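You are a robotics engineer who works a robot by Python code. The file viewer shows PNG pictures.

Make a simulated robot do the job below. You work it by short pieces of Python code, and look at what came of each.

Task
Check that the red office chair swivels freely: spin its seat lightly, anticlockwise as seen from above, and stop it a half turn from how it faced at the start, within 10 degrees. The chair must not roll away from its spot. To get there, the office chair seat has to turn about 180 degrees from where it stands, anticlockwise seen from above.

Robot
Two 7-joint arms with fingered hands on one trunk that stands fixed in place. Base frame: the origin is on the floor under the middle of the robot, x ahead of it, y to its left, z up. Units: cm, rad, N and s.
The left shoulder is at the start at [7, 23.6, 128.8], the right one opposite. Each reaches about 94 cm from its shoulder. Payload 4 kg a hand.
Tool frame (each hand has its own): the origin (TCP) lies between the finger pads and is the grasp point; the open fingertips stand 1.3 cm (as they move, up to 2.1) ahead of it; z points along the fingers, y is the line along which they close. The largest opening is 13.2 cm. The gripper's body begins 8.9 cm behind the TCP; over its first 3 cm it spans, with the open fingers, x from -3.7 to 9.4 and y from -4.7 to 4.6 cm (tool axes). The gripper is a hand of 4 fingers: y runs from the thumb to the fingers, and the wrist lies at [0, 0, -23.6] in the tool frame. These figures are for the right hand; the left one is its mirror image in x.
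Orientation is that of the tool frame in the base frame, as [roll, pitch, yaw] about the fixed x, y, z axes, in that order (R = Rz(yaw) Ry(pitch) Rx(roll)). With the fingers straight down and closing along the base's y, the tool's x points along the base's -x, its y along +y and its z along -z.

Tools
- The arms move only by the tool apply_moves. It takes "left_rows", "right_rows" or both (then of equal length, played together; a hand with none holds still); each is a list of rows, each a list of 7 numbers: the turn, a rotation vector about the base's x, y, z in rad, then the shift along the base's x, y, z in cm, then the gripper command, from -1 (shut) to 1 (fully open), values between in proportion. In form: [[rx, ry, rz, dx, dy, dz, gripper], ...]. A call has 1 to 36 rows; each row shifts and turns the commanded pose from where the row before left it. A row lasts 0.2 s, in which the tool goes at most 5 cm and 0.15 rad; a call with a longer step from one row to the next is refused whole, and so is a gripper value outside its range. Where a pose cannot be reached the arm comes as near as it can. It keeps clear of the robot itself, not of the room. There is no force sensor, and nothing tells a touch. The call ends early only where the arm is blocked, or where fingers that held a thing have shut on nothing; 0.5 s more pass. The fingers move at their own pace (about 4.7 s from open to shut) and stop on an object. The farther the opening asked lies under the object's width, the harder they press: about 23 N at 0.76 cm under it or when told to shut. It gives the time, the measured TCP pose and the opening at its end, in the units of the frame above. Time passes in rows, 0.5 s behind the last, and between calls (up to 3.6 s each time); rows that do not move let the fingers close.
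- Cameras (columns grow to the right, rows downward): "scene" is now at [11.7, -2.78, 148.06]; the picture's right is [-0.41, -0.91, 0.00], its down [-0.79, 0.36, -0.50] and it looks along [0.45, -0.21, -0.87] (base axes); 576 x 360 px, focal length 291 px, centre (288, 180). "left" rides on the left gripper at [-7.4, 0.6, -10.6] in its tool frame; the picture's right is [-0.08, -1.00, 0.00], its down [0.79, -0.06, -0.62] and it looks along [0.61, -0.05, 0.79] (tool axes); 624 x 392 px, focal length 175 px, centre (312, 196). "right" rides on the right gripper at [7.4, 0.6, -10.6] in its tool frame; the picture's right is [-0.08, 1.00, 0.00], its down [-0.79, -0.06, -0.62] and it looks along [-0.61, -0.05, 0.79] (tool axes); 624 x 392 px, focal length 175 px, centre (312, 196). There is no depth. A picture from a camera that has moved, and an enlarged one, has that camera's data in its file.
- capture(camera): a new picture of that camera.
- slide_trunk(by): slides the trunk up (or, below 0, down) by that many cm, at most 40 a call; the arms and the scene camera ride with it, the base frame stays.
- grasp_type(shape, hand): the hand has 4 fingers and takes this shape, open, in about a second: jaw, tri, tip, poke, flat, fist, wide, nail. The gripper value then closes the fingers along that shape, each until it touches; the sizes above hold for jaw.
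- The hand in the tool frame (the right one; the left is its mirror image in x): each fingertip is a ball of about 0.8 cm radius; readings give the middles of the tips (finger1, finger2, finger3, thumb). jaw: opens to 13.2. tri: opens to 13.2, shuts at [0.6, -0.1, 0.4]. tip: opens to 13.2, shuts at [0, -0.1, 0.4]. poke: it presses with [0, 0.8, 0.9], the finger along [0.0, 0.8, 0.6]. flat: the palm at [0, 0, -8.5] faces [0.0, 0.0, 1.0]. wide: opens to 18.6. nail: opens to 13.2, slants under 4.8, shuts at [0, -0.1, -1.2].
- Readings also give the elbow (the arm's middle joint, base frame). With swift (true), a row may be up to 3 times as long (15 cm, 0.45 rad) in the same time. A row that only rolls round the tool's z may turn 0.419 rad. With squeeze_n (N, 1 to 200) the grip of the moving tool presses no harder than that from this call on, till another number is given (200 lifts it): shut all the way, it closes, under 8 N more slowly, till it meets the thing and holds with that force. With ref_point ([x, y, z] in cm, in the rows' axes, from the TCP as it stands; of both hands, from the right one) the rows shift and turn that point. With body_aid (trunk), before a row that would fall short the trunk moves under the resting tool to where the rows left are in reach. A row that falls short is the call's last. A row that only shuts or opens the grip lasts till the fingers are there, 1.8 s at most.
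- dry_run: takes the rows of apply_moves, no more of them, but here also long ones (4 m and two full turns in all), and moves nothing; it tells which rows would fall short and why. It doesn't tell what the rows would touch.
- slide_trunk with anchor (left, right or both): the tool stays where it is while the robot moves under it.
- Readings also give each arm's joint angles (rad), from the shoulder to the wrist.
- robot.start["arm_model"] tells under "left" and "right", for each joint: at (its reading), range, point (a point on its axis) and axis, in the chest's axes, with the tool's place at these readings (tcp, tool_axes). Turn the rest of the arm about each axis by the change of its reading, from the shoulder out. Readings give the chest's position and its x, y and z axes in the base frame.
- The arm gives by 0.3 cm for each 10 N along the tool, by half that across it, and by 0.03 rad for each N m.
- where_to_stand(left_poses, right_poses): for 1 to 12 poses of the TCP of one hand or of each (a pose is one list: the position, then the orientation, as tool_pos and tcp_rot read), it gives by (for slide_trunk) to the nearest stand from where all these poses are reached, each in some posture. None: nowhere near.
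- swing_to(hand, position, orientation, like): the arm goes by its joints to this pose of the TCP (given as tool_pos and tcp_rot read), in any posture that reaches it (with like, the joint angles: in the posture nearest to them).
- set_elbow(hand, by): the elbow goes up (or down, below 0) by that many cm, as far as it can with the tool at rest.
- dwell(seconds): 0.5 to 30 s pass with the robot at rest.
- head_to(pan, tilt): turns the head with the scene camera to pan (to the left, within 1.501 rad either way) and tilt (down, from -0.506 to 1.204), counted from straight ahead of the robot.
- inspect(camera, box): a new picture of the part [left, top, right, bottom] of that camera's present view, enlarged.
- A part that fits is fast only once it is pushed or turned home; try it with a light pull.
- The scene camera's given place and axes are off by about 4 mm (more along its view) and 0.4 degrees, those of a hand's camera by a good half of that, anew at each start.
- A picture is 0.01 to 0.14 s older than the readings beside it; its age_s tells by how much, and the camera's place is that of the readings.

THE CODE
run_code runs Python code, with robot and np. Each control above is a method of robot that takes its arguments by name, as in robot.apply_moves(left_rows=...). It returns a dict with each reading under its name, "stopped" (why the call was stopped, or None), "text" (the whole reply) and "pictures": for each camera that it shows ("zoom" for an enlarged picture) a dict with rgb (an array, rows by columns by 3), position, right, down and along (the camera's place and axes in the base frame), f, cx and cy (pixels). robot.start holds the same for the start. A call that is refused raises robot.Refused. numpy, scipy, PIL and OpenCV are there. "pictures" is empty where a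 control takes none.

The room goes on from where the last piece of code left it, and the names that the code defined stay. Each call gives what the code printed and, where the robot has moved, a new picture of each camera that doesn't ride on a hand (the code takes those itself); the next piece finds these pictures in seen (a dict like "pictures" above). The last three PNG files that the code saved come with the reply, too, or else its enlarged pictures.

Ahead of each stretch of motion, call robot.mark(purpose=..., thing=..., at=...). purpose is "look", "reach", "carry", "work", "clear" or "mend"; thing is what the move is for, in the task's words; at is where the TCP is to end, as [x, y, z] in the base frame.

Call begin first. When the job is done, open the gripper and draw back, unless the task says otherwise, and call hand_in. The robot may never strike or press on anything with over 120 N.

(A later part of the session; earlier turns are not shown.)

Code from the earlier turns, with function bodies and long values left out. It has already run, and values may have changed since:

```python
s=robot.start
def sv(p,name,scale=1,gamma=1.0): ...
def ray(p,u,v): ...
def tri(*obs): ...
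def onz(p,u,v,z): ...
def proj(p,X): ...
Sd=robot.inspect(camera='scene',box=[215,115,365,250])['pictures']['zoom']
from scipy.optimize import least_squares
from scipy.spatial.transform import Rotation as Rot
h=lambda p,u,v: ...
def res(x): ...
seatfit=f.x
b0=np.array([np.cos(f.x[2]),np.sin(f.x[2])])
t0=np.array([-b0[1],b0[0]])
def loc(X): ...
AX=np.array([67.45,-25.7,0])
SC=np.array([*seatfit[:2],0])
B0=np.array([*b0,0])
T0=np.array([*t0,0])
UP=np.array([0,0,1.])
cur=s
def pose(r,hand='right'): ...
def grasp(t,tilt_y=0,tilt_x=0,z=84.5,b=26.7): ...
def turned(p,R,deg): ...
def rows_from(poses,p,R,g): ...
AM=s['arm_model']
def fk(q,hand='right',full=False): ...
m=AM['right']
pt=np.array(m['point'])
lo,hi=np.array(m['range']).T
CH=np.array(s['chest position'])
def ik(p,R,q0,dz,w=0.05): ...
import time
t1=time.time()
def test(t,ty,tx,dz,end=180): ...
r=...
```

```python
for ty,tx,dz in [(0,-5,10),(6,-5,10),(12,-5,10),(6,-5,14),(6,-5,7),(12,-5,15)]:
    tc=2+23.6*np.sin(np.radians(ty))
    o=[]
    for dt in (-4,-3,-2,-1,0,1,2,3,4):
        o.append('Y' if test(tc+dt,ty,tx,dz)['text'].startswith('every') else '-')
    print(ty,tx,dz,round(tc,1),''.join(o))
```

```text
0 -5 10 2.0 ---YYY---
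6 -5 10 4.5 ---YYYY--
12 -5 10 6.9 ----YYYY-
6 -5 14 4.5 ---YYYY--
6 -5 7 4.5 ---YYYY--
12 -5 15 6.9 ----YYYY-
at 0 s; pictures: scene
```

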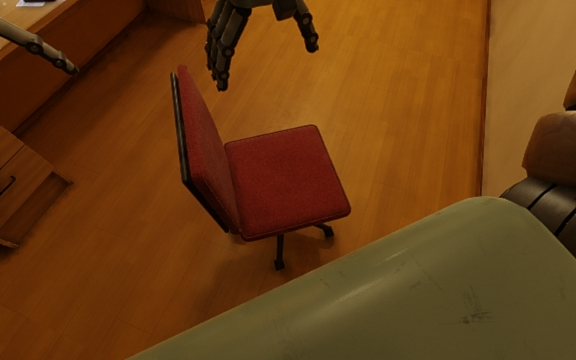

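```python
PG,RG=grasp(5,6,-5,z=84.7,b=26.7)
print(PG)
def smooth(n): 
    u=np.arange(1,n+1)/n;return 0.5-0.5*np.cos(np.pi*u)
def bez(P,n):
    u=np.linspace(0,1,400)[:,None];P=[np.asarray(x,float) for x in P]
    C=(1-u)**3*P[0]+3*u*(1-u)**2*P[1]+3*u*u*(1-u)*P[2]+u**3*P[3]
    if len(P)>4: C=np.vstack([C,P[3]+(P[4]-P[3])*u[1:]])
    L=np.r_[0,np.cumsum(np.linalg.norm(np.diff(C,axis=0),axis=1))]
    return np.stack([np.interp(smooth(n)*L[-1],L,C[:,k]) for k in range(3)],1)
robot.mark(purpose='reach',thing="red office chair's backrest",at=PG.round(1).tolist())
cur=robot.slide_trunk(by=-10);print(cur['text'])
p,R=pose(cur);n=18
pts=bez([p,p+(PG-p)*[.55,.65,.1],PG+UP*17+T0*3,PG+UP*8+T0*1.5,PG],n)
rv=(RG*R.inv()).as_rotvec();w=np.minimum(1,smooth(n)/0.8)
ps=[(q,Rot.from_rotvec(rv*k)*R) for q,k in zip(pts,w)]
rows=rows_from(ps,p,R,1-0.35*w)
print([(round((q-SC)@B0,1),round(q[2],1)) for q in pts])
d=robot.dry_run(right_rows=rows);print(d['text'])
if d['text'].startswith('every'):
    cur=robot.apply_moves(right_rows=rows);print(cur['text'])
    R1=robot.capture(camera='right')['pictures']['right'];L1=robot.capture(camera='left')['pictures']['left']
    S1=robot.capture(camera='scene')['pictures']['scene']
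    u,v=proj(S1,PG);Zs=robot.inspect(camera='scene',box=[int(u-70),int(v-55),int(u+70),int(v+35)])['pictures']['zoom']
    sv(R1,'a.png',2,.65);sv(L1,'b.png',2,.65);sv(Zs,'c.png',2,.65)
```

```text
[66.33813955  0.68344974 84.7       ]
clock: 1.8
left_tool_pos: [62.16, 20.41, 106.05]
left_tcp_rot: [3.141, -0.002, 3.14]
left_grip_width: 13.17
left_shape: jaw
left_fingertips: [[-2.31, 7.38, 0.49], [-0.07, 7.3, 0.51], [2.33, 7.34, 0.48], [0.07, -7.66, 0.36]]
left_joint angles: [2.183, 0.356, -2.138, 1.248, -1.461, 0.639, -2.379]
left_elbow: [35.4, 32.95, 136.8]
right_tool_pos: [46.08, -15.26, 110.37]
right_tcp_rot: [-3.141, -0.001, -3.139]
right_grip_width: 13.19
right_shape: jaw
right_fingertips: [[2.33, 7.31, 0.42], [0.01, 7.43, 0.5], [-2.37, 7.39, 0.52], [0.03, -7.46, 0.37]]
right_joint angles: [2.384, 0.562, -1.899, 1.936, -1.463, 0.674, 1.293]
right_elbow: [28.92, -39.27, 140.28]
trunk travel left (down, up): [-66.7, 27.3]
chest position: [0.41, -0.06, 118.76]
chest axes: [[1.0, 0.0, -0.0034], [0.0, 1.0, 0.0001], [0.0034, -0.0001, 1.0]]
head pan, tilt: [-0.426, 1.045]
[(np.float64(8.1), np.float64(110.3)), (np.float64(8.8), np.float64(110.2)), (np.float64(10.0), np.float64(109.9)), (np.float64(11.5), np.float64(109.4)), (np.float64(13.5), np.float64(108.8)), (np.float64(15.6), np.float64(107.9)), (np.float64(18.0), np.float64(106.7)), (np.float64(20.4), np.float64(105.1)), (np.float64(22.6), np.float64(103.1)), (np.float64(24.5), np.float64(100.6)), (np.float64(25.9), np.float64(97.7)), (np.float64(26.6), np.float64(94.7)), (np.float64(26.7), np.float64(91.9)), (np.float64(26.7), np.float64(89.4)), (np.float64(26.7), np.float64(87.4)), (np.float64(26.7), np.float64(85.9)), (np.float64(26.7), np.float64(85.0)), (np.float64(26.7), np.float64(84.7))]
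every row is in reach
right fingertips at the last pose, as now bent (base frame): [[65.0, 8.3, 85.0], [67.3, 8.0, 84.8], [69.5, 7.7, 84.6], [65.0, -6.7, 83.6]]
clock: 6.5
left_tool_pos: [62.2, 20.62, 105.96]
left_tcp_rot: [3.141, -0.002, 3.14]
left_grip_width: 13.17
left_shape: jaw
left_fingertips: [[-2.31, 7.38, 0.49], [-0.07, 7.3, 0.51], [2.33, 7.34, 0.48], [0.07, -7.66, 0.36]]
left_joint angles: [2.185, 0.36, -2.136, 1.255, -1.461, 0.635, -2.375]
left_elbow: [35.28, 33.21, 136.77]
right_tool_pos: [66.17, 0.64, 84.74]
right_tcp_rot: [3.053, -0.103, 2.998]
right_grip_width: 10.63
right_shape: jaw
right_fingertips: [[2.22, 6.21, 0.52], [0.03, 6.14, 0.46], [-2.34, 6.24, 0.46], [0.01, -6.35, 0.46]]
right_joint angles: [1.747, -0.197, -2.414, 0.724, -0.963, 0.874, 1.26]
right_elbow: [40.59, -14.9, 122.43]
right joints allow a turn about the tool's z of: [2.094, -4.363]
trunk travel left (down, up): [-66.7, 27.3]
chest position: [0.49, 0.13, 118.8]
chest axes: [[1.0, 0.0, -0.0045], [0.0, 1.0, -0.0008], [0.0045, 0.0008, 1.0]]
head pan, tilt: [-0.426, 1.045]
at 7 s; pictures: scene, a.png, b.png, c.png
```

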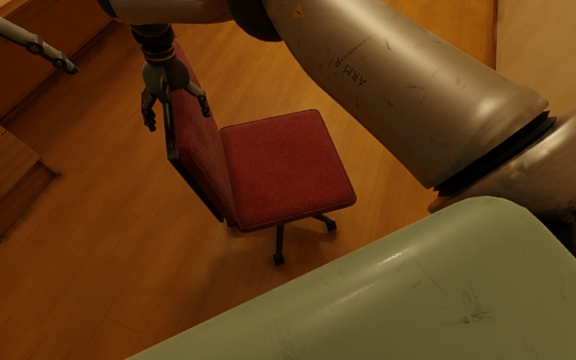

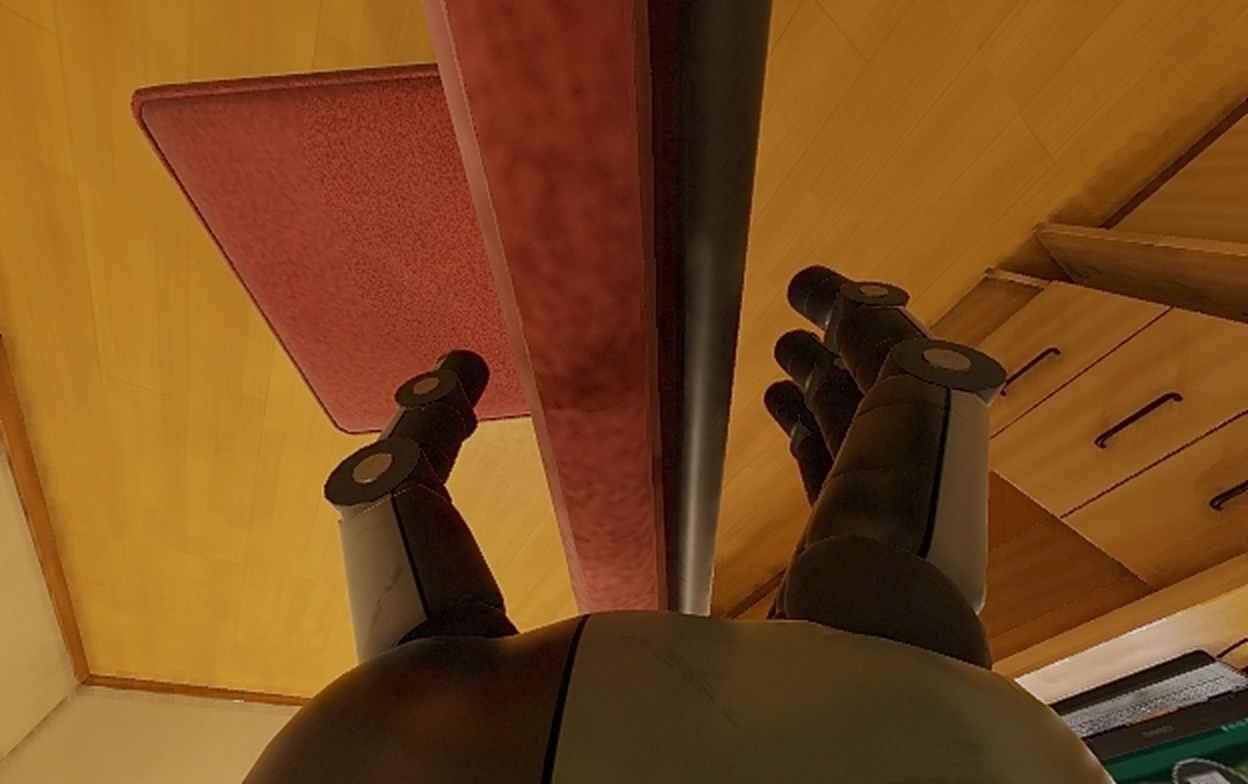

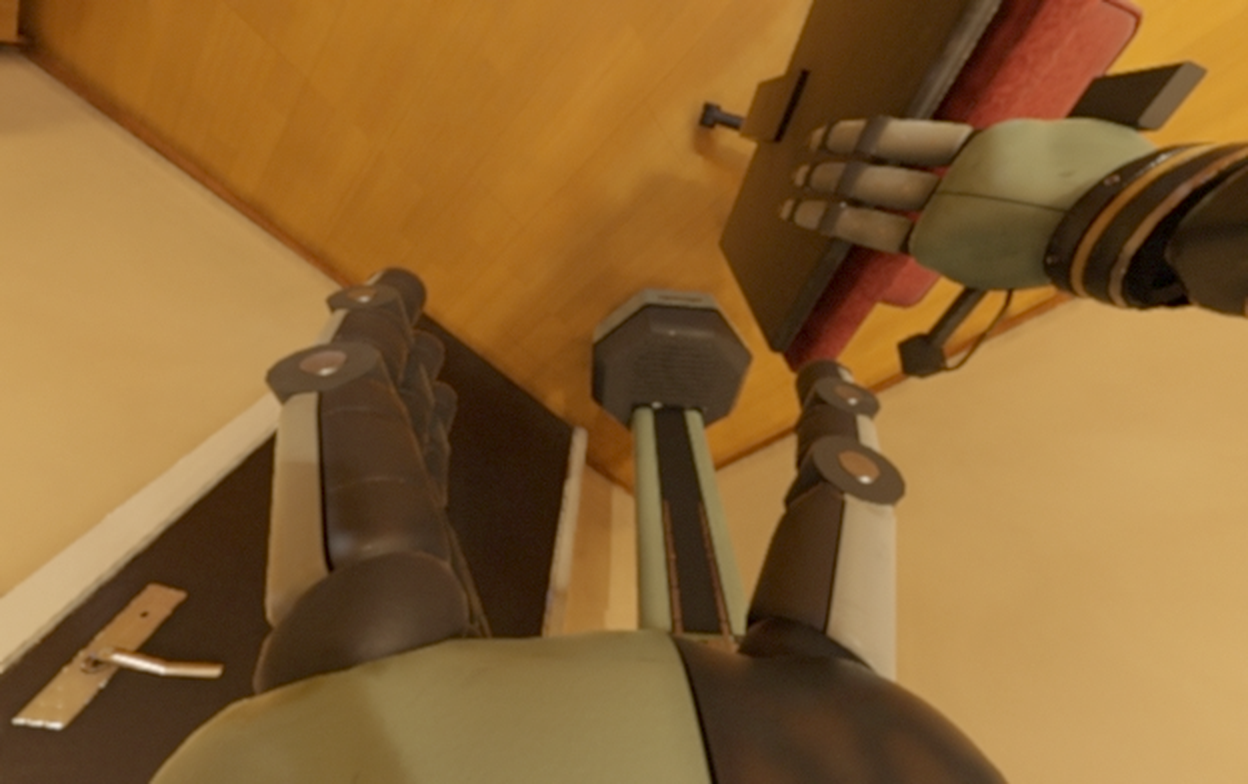

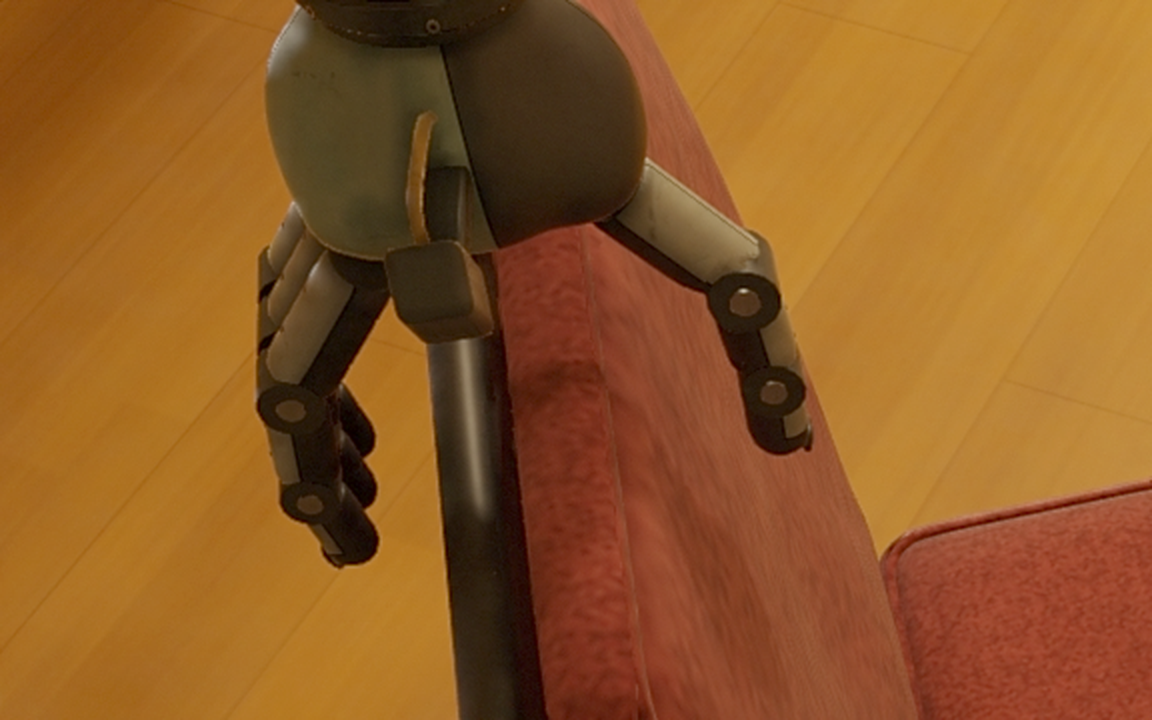

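```python
print('shell rear b',(onz(*h(R1,741,300),87)-SC)@B0,'front piping b',(onz(*h(R1,510,300),89.3)-SC)@B0)
cur=robot.apply_moves(right_rows=[[0,0,0,0,0,0,-0.55]],squeeze_n=14);print(cur['text'])
def prof(n,ramp=.25):
    u=(np.arange(n)+.5)/n;v=np.sin(np.pi/2*np.minimum(1,np.minimum(u,1-u)/ramp))**1.5
    return np.cumsum(v)/v.sum()
ang=180*prof(36,.22);print(np.diff(ang).max())
arc=rows_from([turned(PG,RG,d) for d in ang],PG,RG,-0.55)
print(robot.dry_run(right_rows=arc)['text'])
R2=robot.capture(camera='right')['pictures']['right']
Zs=robot.inspect(camera='scene',box=[int(u-70),int(v-55),int(u+70),int(v+35)])['pictures']['zoom']
C2=robot.inspect(camera='scene',box=[250,190,360,280])['pictures']['zoom']
sv(R2,'a.png',2,.65);sv(Zs,'b.png',2,.65);sv(C2,'c.png',2,.65)
```

```text
shell rear b 29.957162094033645 front piping b 24.584677657572353
clock: 8.4
left_tool_pos: [62.19, 20.62, 105.83]
left_tcp_rot: [-3.141, -0.002, 3.14]
left_grip_width: 13.17
left_shape: jaw
left_fingertips: [[-2.31, 7.38, 0.49], [-0.07, 7.3, 0.51], [2.33, 7.34, 0.48], [0.07, -7.66, 0.36]]
left_joint angles: [2.185, 0.36, -2.136, 1.257, -1.461, 0.635, -2.375]
left_elbow: [35.28, 33.21, 136.77]
right_tool_pos: [66.14, 0.68, 84.7]
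right_tcp_rot: [3.053, -0.104, 2.998]
right_grip_width: 6.33
right_shape: jaw
right_fingertips: [[2.27, 3.38, 0.48], [-0.03, 3.37, 0.5], [-2.29, 3.3, 0.48], [0.05, -5.04, 0.34]]
right_joint angles: [1.747, -0.195, -2.412, 0.726, -0.963, 0.874, 1.26]
right_elbow: [40.64, -14.59, 122.51]
right joints allow a turn about the tool's z of: [2.094, -4.363]
trunk travel left (down, up): [-66.7, 27.3]
chest position: [0.5, 0.18, 118.79]
chest axes: [[1.0, -0.0001, -0.0046], [0.0001, 1.0, -0.0012], [0.0046, 0.0012, 1.0]]
head pan, tilt: [-0.426, 1.045]
6.211831485580802
every row is in reach
right fingertips at the last pose, as now bent (base frame): [[70.2, -55.8, 84.7], [68.0, -55.4, 84.4], [65.7, -55.1, 84.2], [69.2, -47.2, 83.9]]
at 8 s; pictures: scene, a.png, b.png, c.png
```

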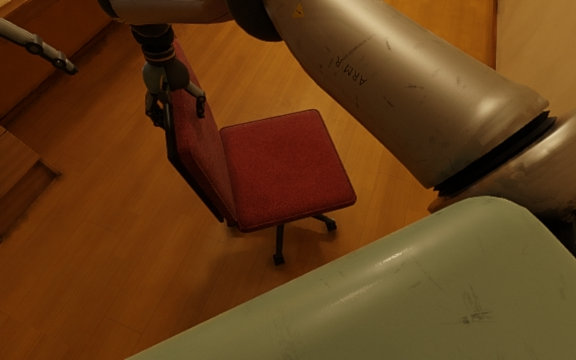

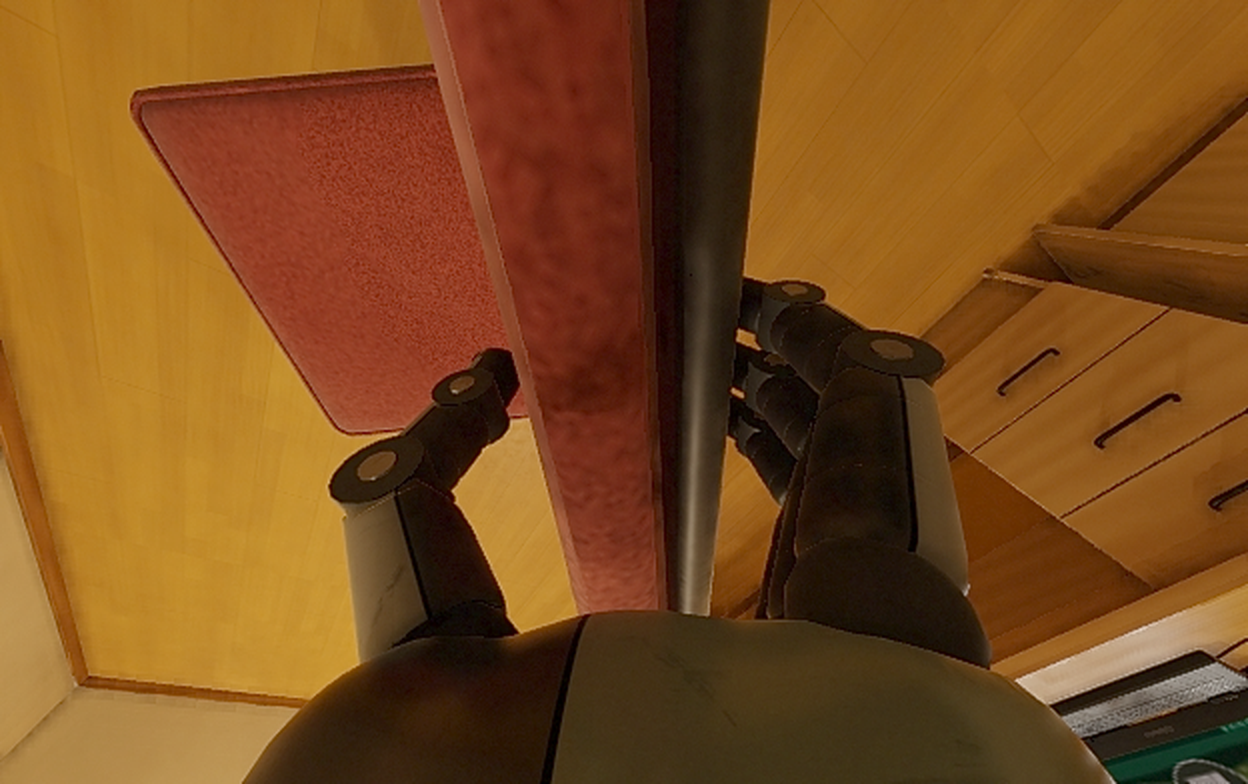

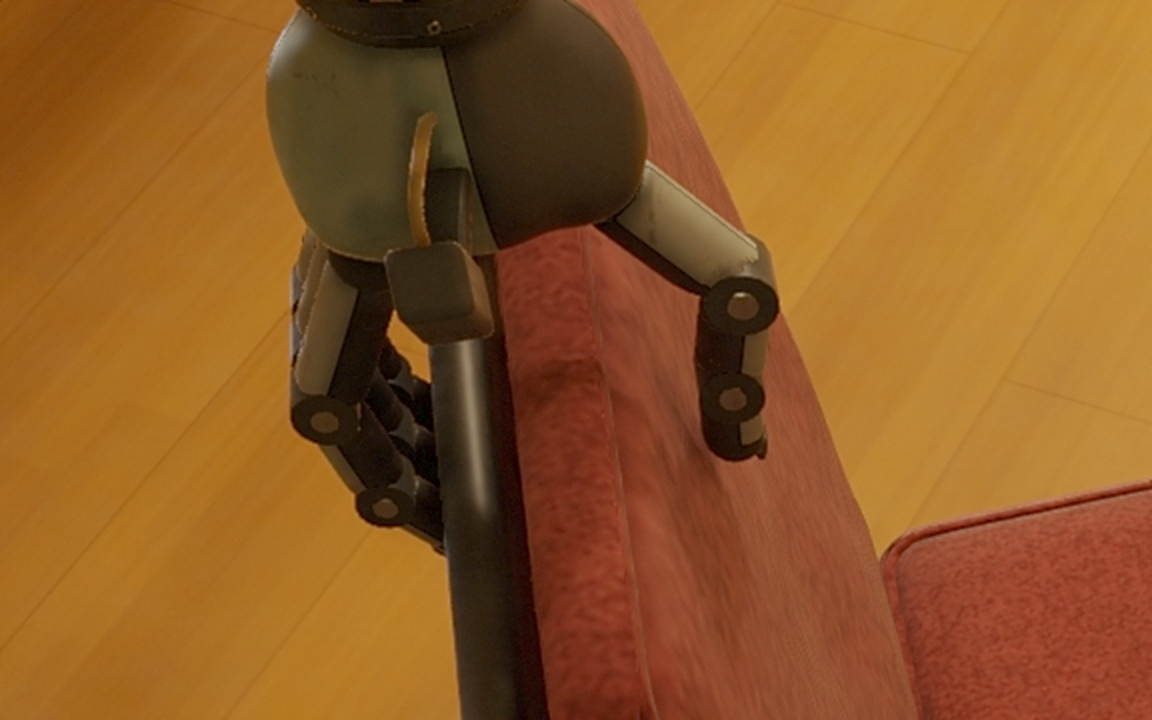

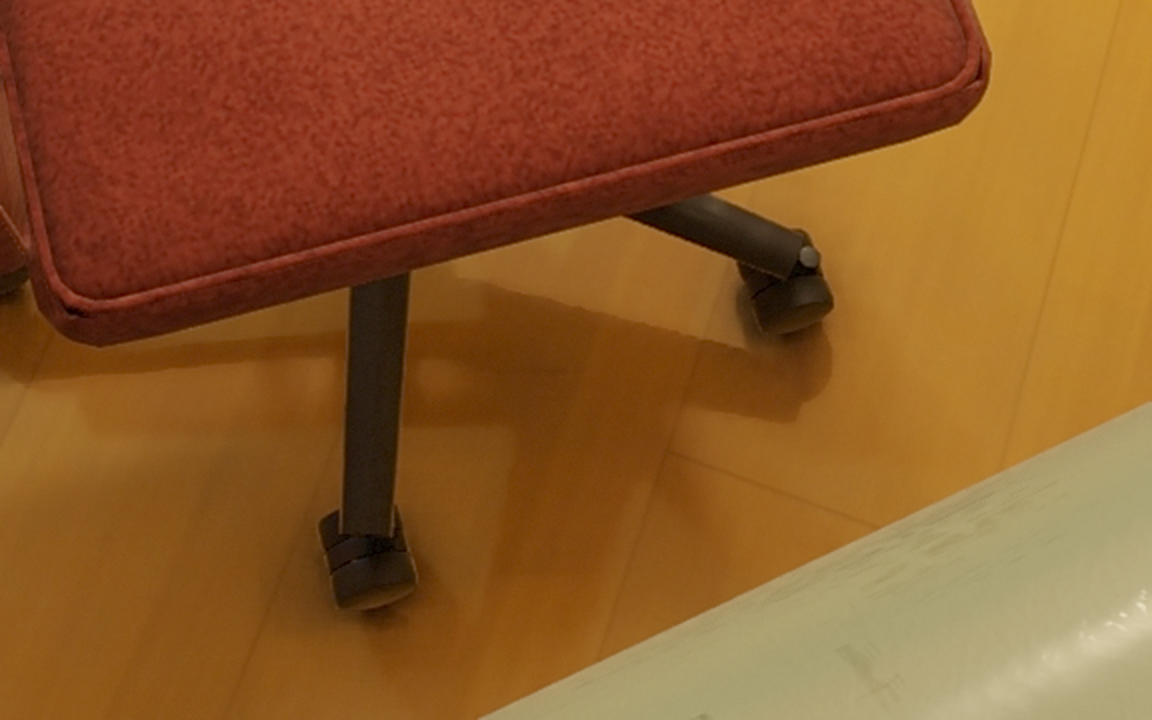

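```python
PE,RE=turned(PG,RG,180)
robot.mark(purpose='work',thing="red office chair's seat",at=PE.round(1).tolist())
ang=65*prof(17,.38);print(np.diff(ang).max())
cur=robot.apply_moves(right_rows=rows_from([turned(PG,RG,d) for d in ang],PG,RG,-0.55))
def show(r): print(r['stopped'],'\n'.join(l for l in r['text'].split('\n') if not l.startswith('left')))
show(cur)
R3=robot.capture(camera='right')['pictures']['right'];L3=robot.capture(camera='left')['pictures']['left']
C3=robot.inspect(camera='scene',box=[250,190,360,280])['pictures']['zoom']
sv(R3,'a.png',2,.65);sv(L3,'b.png',2,.65);sv(C3,'c.png',2,.65)
```

```text
5.7663165278340145
None clock: 12.2
right_tool_pos: [42.8, -15.91, 84.67]
right_tcp_rot: [3.056, -0.105, -2.159]
right_grip_width: 6.28
right_shape: jaw
right_fingertips: [[2.34, 3.35, 0.42], [-0.05, 3.18, 0.45], [-2.26, 3.09, 0.51], [0.03, -5.2, 0.35]]
right_joint angles: [1.977, 0.499, -2.194, 2.044, -1.098, 0.255, 0.478]
right_elbow: [36.85, -37.73, 129.67]
right joints allow a turn about the tool's z of: [2.618, -3.491]
trunk travel left (down, up): [-66.7, 27.3]
chest position: [0.53, 0.01, 118.72]
chest axes: [[1.0, 0.0, -0.0048], [0.0, 1.0, 0.0004], [0.0048, -0.0004, 1.0]]
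head pan, tilt: [-0.426, 1.045]
at 12 s; pictures: scene, a.png, b.png, c.png
```

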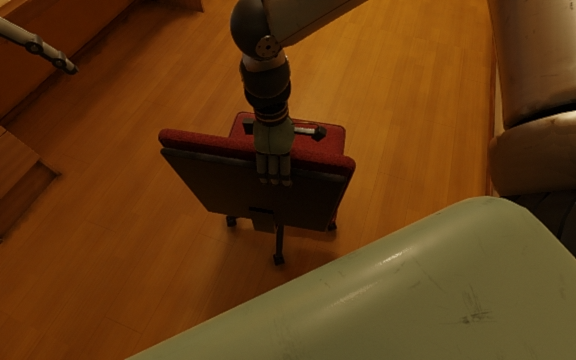

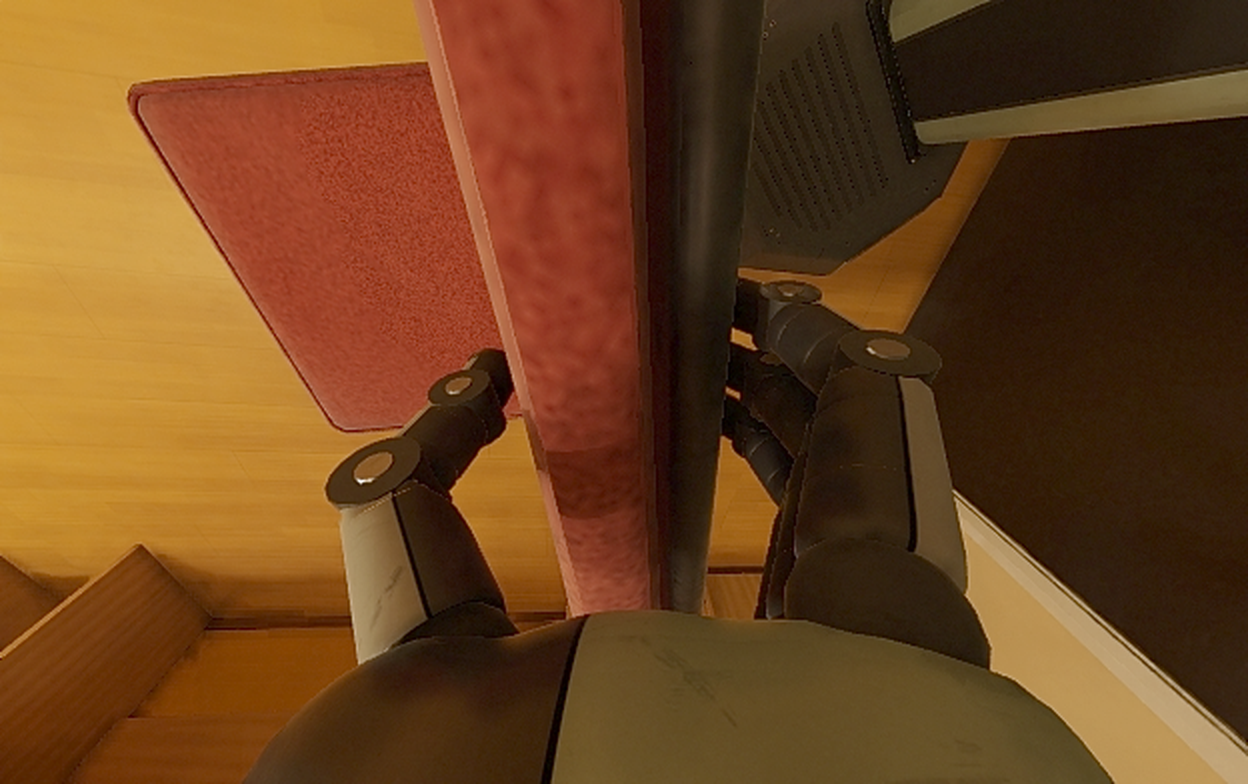

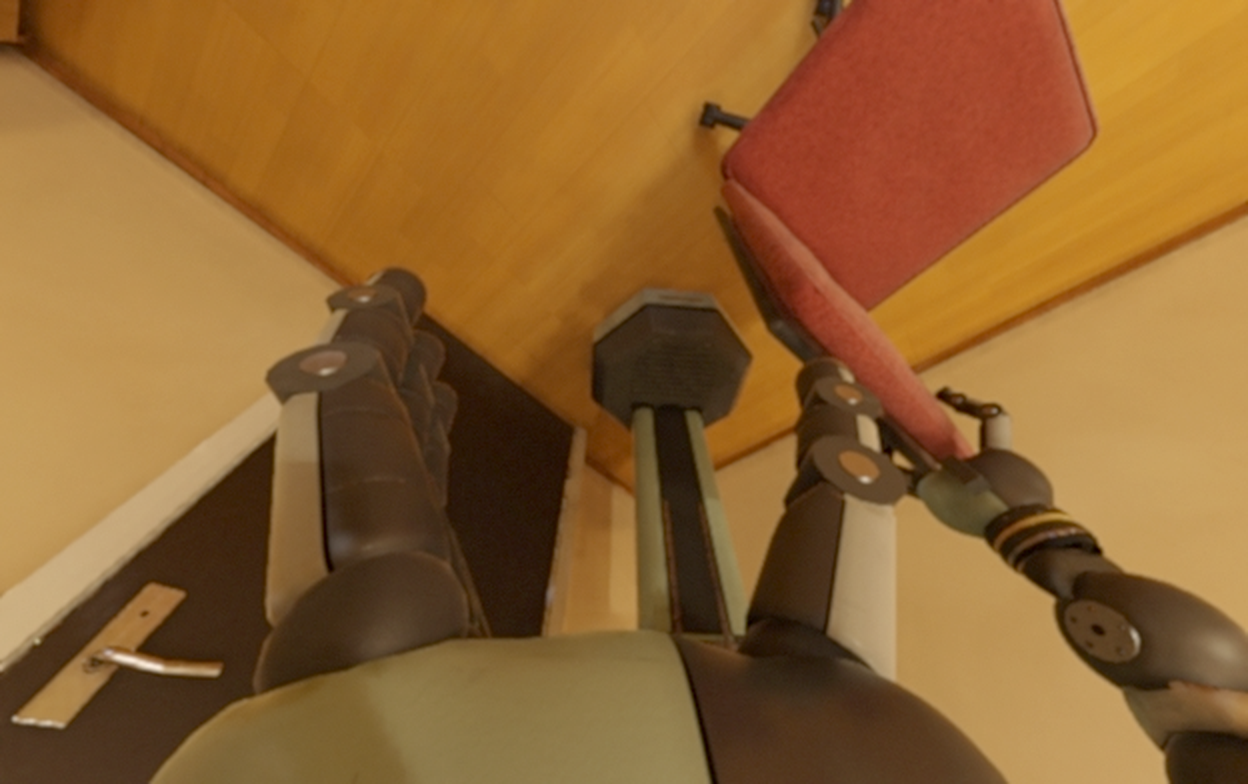

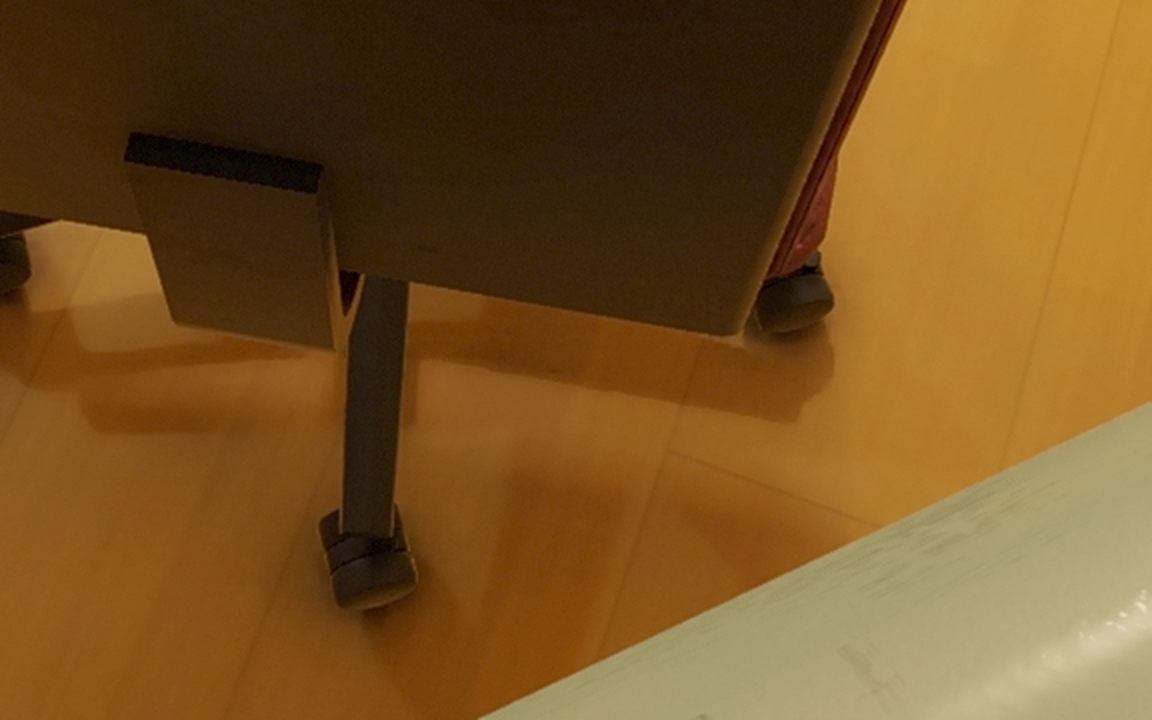

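```python
ang=65+115*prof(28,.3);print(np.diff(ang).max())
rows=rows_from([turned(PG,RG,d) for d in ang],*turned(PG,RG,65),-0.55)
d=robot.dry_run(right_rows=rows);print(d['text'])
if d['text'].startswith('every'):
    cur=robot.apply_moves(right_rows=rows);show(cur)
    R4=robot.capture(camera='right')['pictures']['right'];L4=robot.capture(camera='left')['pictures']['left']
    C4=robot.inspect(camera='scene',box=[190,60,450,280])['pictures']['zoom']
    sv(R4,'a.png',2,.65);sv(L4,'b.png',2,.65);sv(C4,'c.png',2,.65)
```

```text
5.596145117420576
every row is in reach
right fingertips at the last pose, as now bent (base frame): [[70.2, -55.7, 84.7], [68.0, -55.3, 84.4], [65.7, -54.9, 84.2], [69.2, -47.0, 83.9]]
None clock: 17.9
right_tool_pos: [68.36, -52.98, 84.61]
right_tcp_rot: [3.048, -0.1, -0.162]
right_grip_width: 6.42
right_shape: jaw
right_fingertips: [[2.33, 3.55, 0.52], [0.1, 3.41, 0.56], [-2.24, 3.37, 0.46], [0.04, -4.92, 0.33]]
right_joint angles: [1.724, 0.571, -2.402, 0.644, -1.093, 0.538, -2.772]
right_elbow: [37.38, -40.39, 121.24]
right joints allow a turn about the tool's z of: [6.109, -0.349]
trunk travel left (down, up): [-66.7, 27.3]
chest position: [0.64, -0.39, 118.88]
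chest axes: [[1.0, -0.0002, -0.0052], [0.0002, 1.0, 0.002], [0.0052, -0.002, 1.0]]
head pan, tilt: [-0.426, 1.045]
at 18 s; pictures: scene, a.png, b.png, c.png
```

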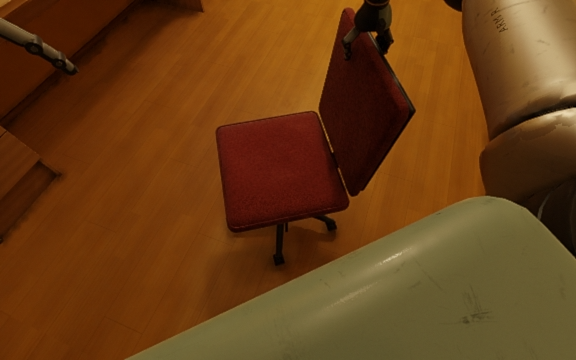

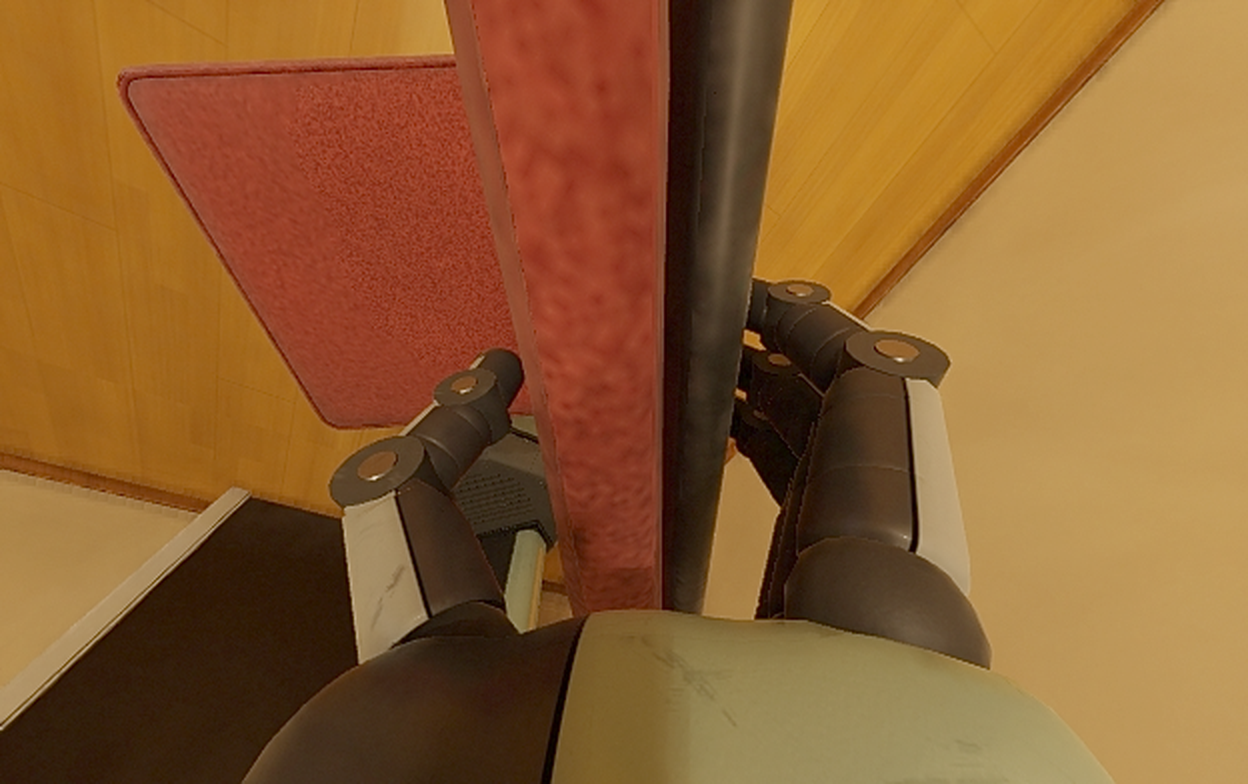

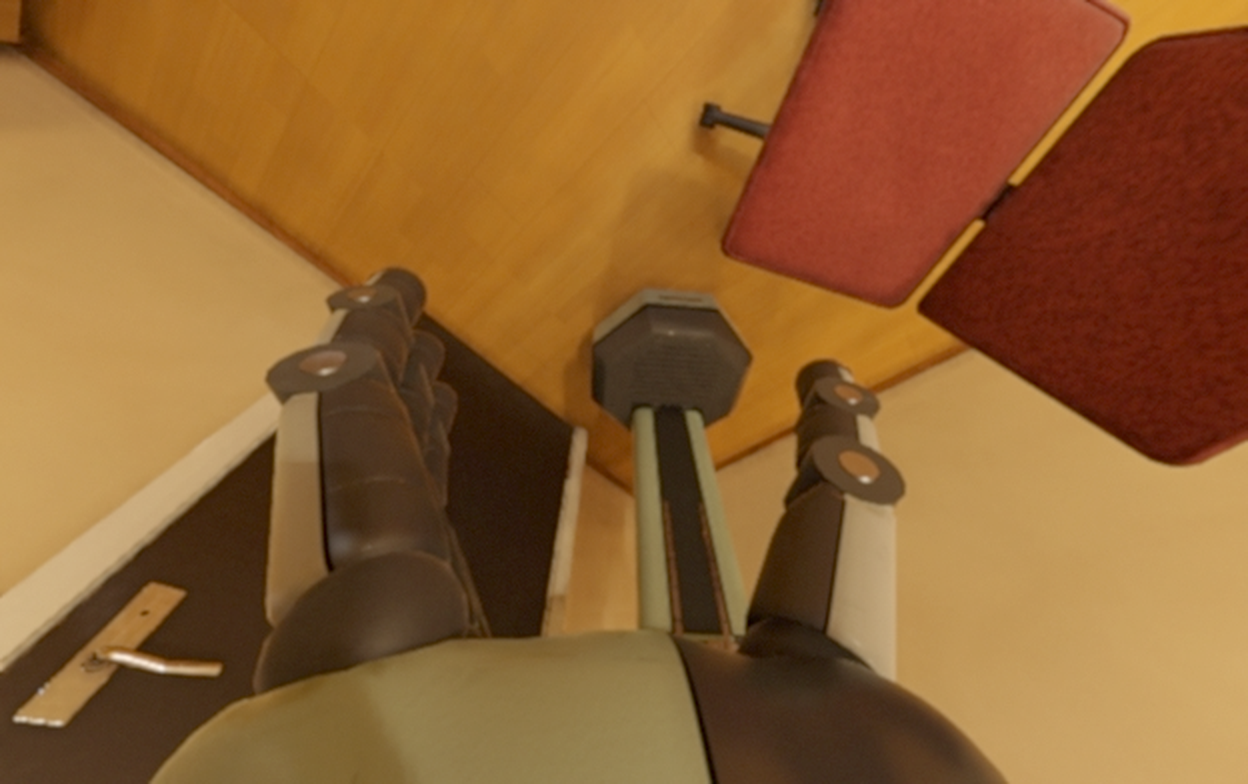

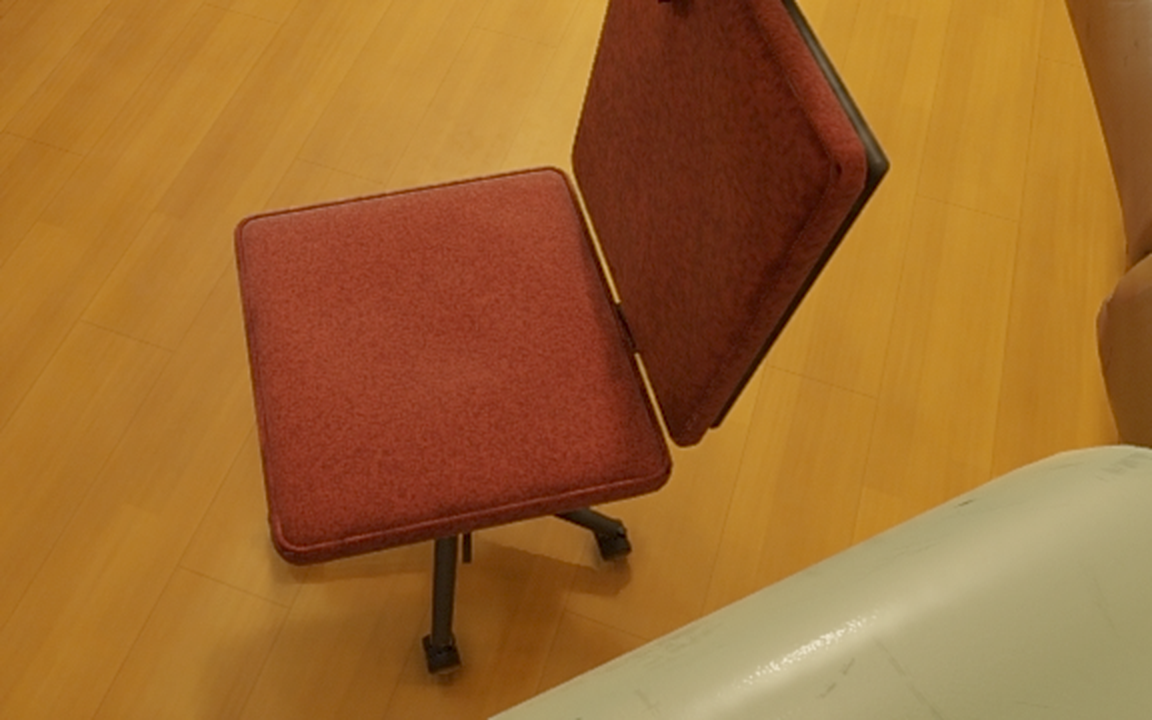

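```python
def ang_of(p,a,b,z):
    d=onz(*h(p,*a),z)-onz(*h(p,*b),z);return round(float(np.degrees(np.arctan2(d[1],d[0]))),1)
print('start: front',ang_of(Sd,(730,85),(890,475),47),'near',ang_of(Sd,(380,650),(860,527),47),'far',ang_of(Sd,(260,145),(680,54),47),'shell',ang_of(R1,(712,600),(771,10),87))
print('now: front',ang_of(C4,(240,245),(277,525),47),'near',ang_of(C4,(310,548),(645,474),47),'far',ang_of(C4,(260,216),(540,171),47),'shell',ang_of(R4,(703,600),(793,10),87))
print(PE,cur['right_tool_pos'])
PR=PE+[-0.15,-0.85,0]
PF=np.array([54,-44,103.])
n=15
pts=bez([PR,PR+UP*13+T0*3,PR+UP*16+T0*5,PF],n)
w=np.clip((smooth(n)-.3)/.7,0,1)
ps=[(q,Rot.from_euler('z',-20*k,degrees=True)*RE) for q,k in zip(pts,w)]
print([(round(float(-(q-PR)@B0),1),round(float(q[2]),1)) for q in pts])
rel=rows_from([((PE+PR)/2,RE),(PR,RE),(PR,RE),(PR,RE)],PE,RE,[-.55,-.55,-.55,1])
ret=rows_from(ps,PR,RE,1)
print(robot.dry_run(right_rows=rel+ret)['text'])
```

```text
start: front -9.3 near 80.8 far 81.2 shell -8.7
now: front -11.7 near 79.0 far 77.6 shell 167.8
[ 68.56186045 -52.08344974  84.7       ] [68.36, -52.98, 84.61]
[(-0.0, 85.0), (-0.0, 85.9), (-0.0, 87.3), (-0.0, 89.1), (-0.1, 91.4), (-0.2, 93.9), (-0.5, 96.4), (-1.1, 98.6), (-2.1, 100.3), (-3.2, 101.3), (-4.3, 102.0), (-5.3, 102.5), (-6.0, 102.8), (-6.5, 102.9), (-6.6, 103.0)]
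every row is in reach
right fingertips at the last pose, as now bent (base frame): [[54.1, -48.3, 103.0], [52.2, -47.1, 102.8], [50.2, -45.9, 102.5], [56.2, -39.8, 102.2]]
at 18 s; pictures: scene
```

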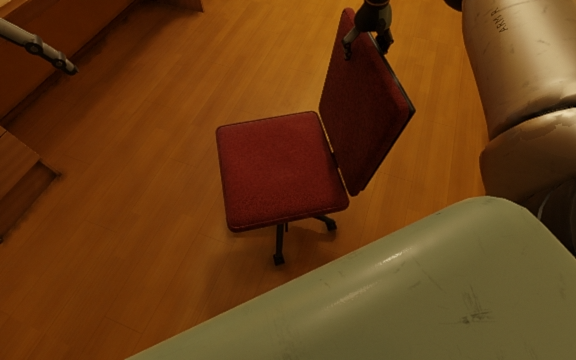

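```python
robot.mark(purpose='clear',thing="red office chair's backrest",at=PF.tolist())
cur=robot.apply_moves(right_rows=rel);show(cur)
R5=robot.capture(camera='right')['pictures']['right']
C5=robot.inspect(camera='scene',box=[190,60,450,280])['pictures']['zoom']
sv(R5,'a.png',2,.65);sv(C5,'c.png',2,.65)
```

```text
None clock: 21.2
right_tool_pos: [68.28, -52.93, 84.65]
right_tcp_rot: [3.052, -0.101, -0.145]
right_grip_width: 13.2
right_shape: jaw
right_fingertips: [[2.33, 7.46, 0.46], [0.02, 7.42, 0.49], [-2.26, 7.37, 0.61], [0.07, -7.59, 0.32]]
right_joint angles: [1.721, 0.567, -2.412, 0.635, -1.084, 0.555, -2.787]
right_elbow: [37.68, -40.25, 120.99]
right joints allow a turn about the tool's z of: [6.109, -0.349]
trunk travel left (down, up): [-66.7, 27.3]
chest position: [0.55, -0.07, 118.79]
chest axes: [[1.0, 0.0, -0.0044], [0.0, 1.0, 0.0009], [0.0044, -0.0009, 1.0]]
head pan, tilt: [-0.426, 1.045]
at 21 s; pictures: scene, a.png, c.png
```

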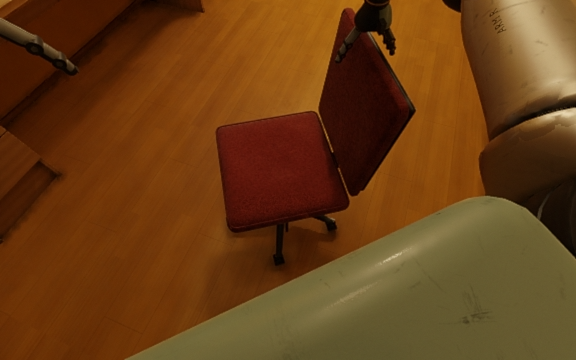

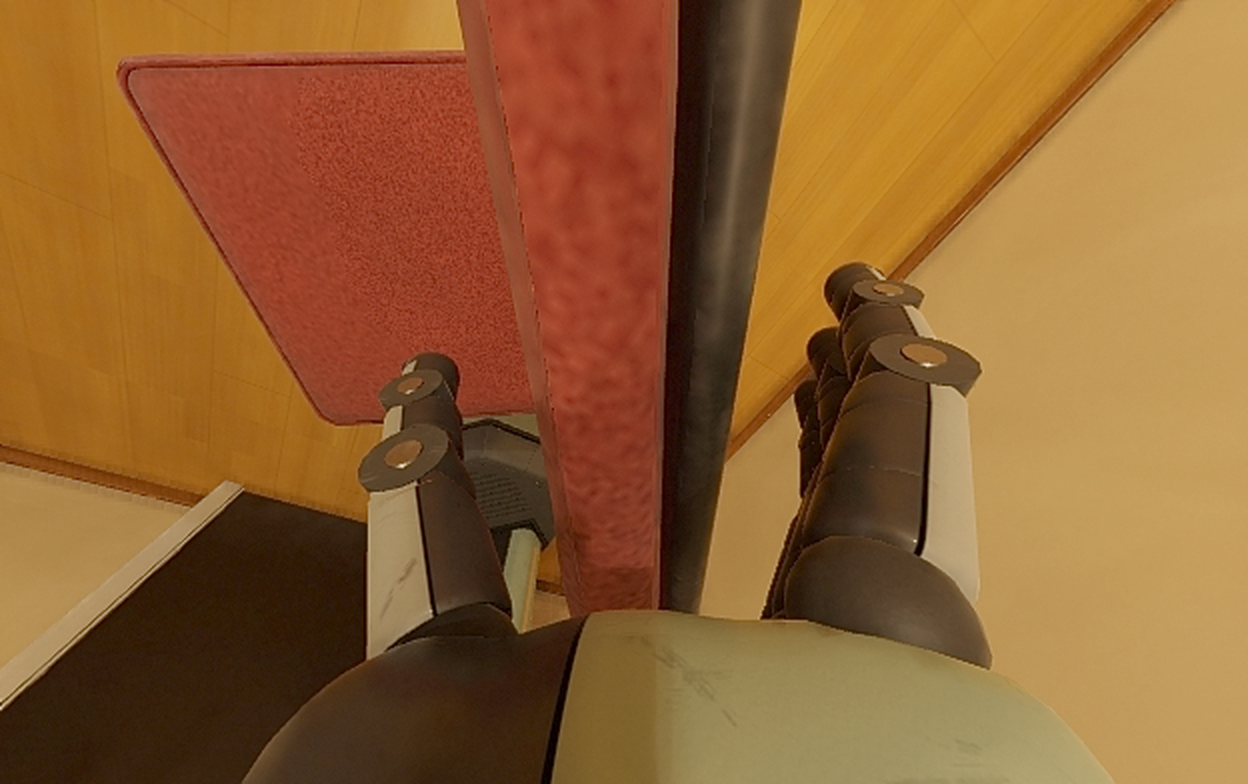

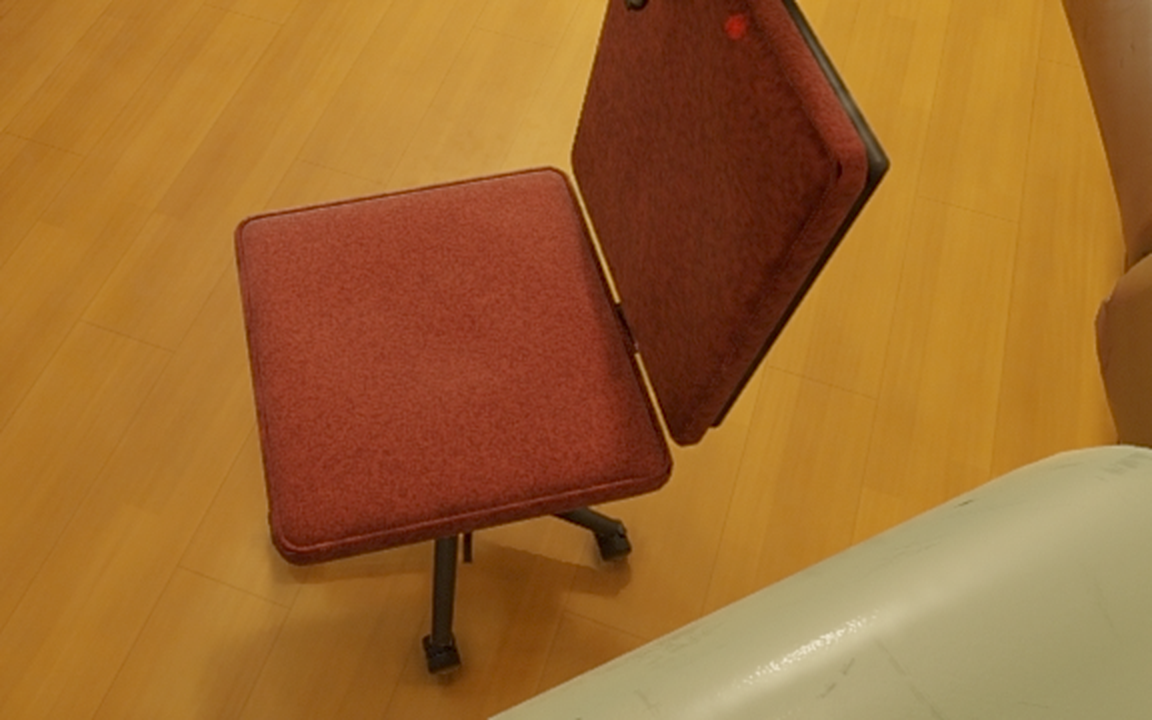

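```python
cur=robot.apply_moves(right_rows=ret);show(cur)
C6=robot.inspect(camera='scene',box=[190,60,450,280])['pictures']['zoom']
C7=robot.inspect(camera='scene',box=[250,190,360,280])['pictures']['zoom']
R6=robot.capture(camera='right')['pictures']['right']
sv(R6,'a.png',2,.65);sv(C7,'b.png',2,.65);sv(C6,'c.png',2,.65)
```

```text
None clock: 25.3
right_tool_pos: [53.84, -44.06, 102.87]
right_tcp_rot: [3.054, -0.102, -0.494]
right_grip_width: 13.2
right_shape: jaw
right_fingertips: [[2.33, 7.46, 0.46], [0.02, 7.42, 0.49], [-2.26, 7.37, 0.61], [0.07, -7.59, 0.32]]
right_joint angles: [2.421, 0.873, -2.391, 1.625, -1.463, 0.361, -2.087]
right_elbow: [24.55, -48.7, 135.35]
right joints allow a turn about the tool's z of: [5.061, -0.873]
trunk travel left (down, up): [-66.7, 27.3]
chest position: [0.47, -0.14, 118.74]
chest axes: [[1.0, 0.0, -0.004], [0.0, 1.0, 0.0009], [0.004, -0.0009, 1.0]]
head pan, tilt: [-0.426, 1.045]
at 25 s; pictures: scene, a.png, b.png, c.png
```

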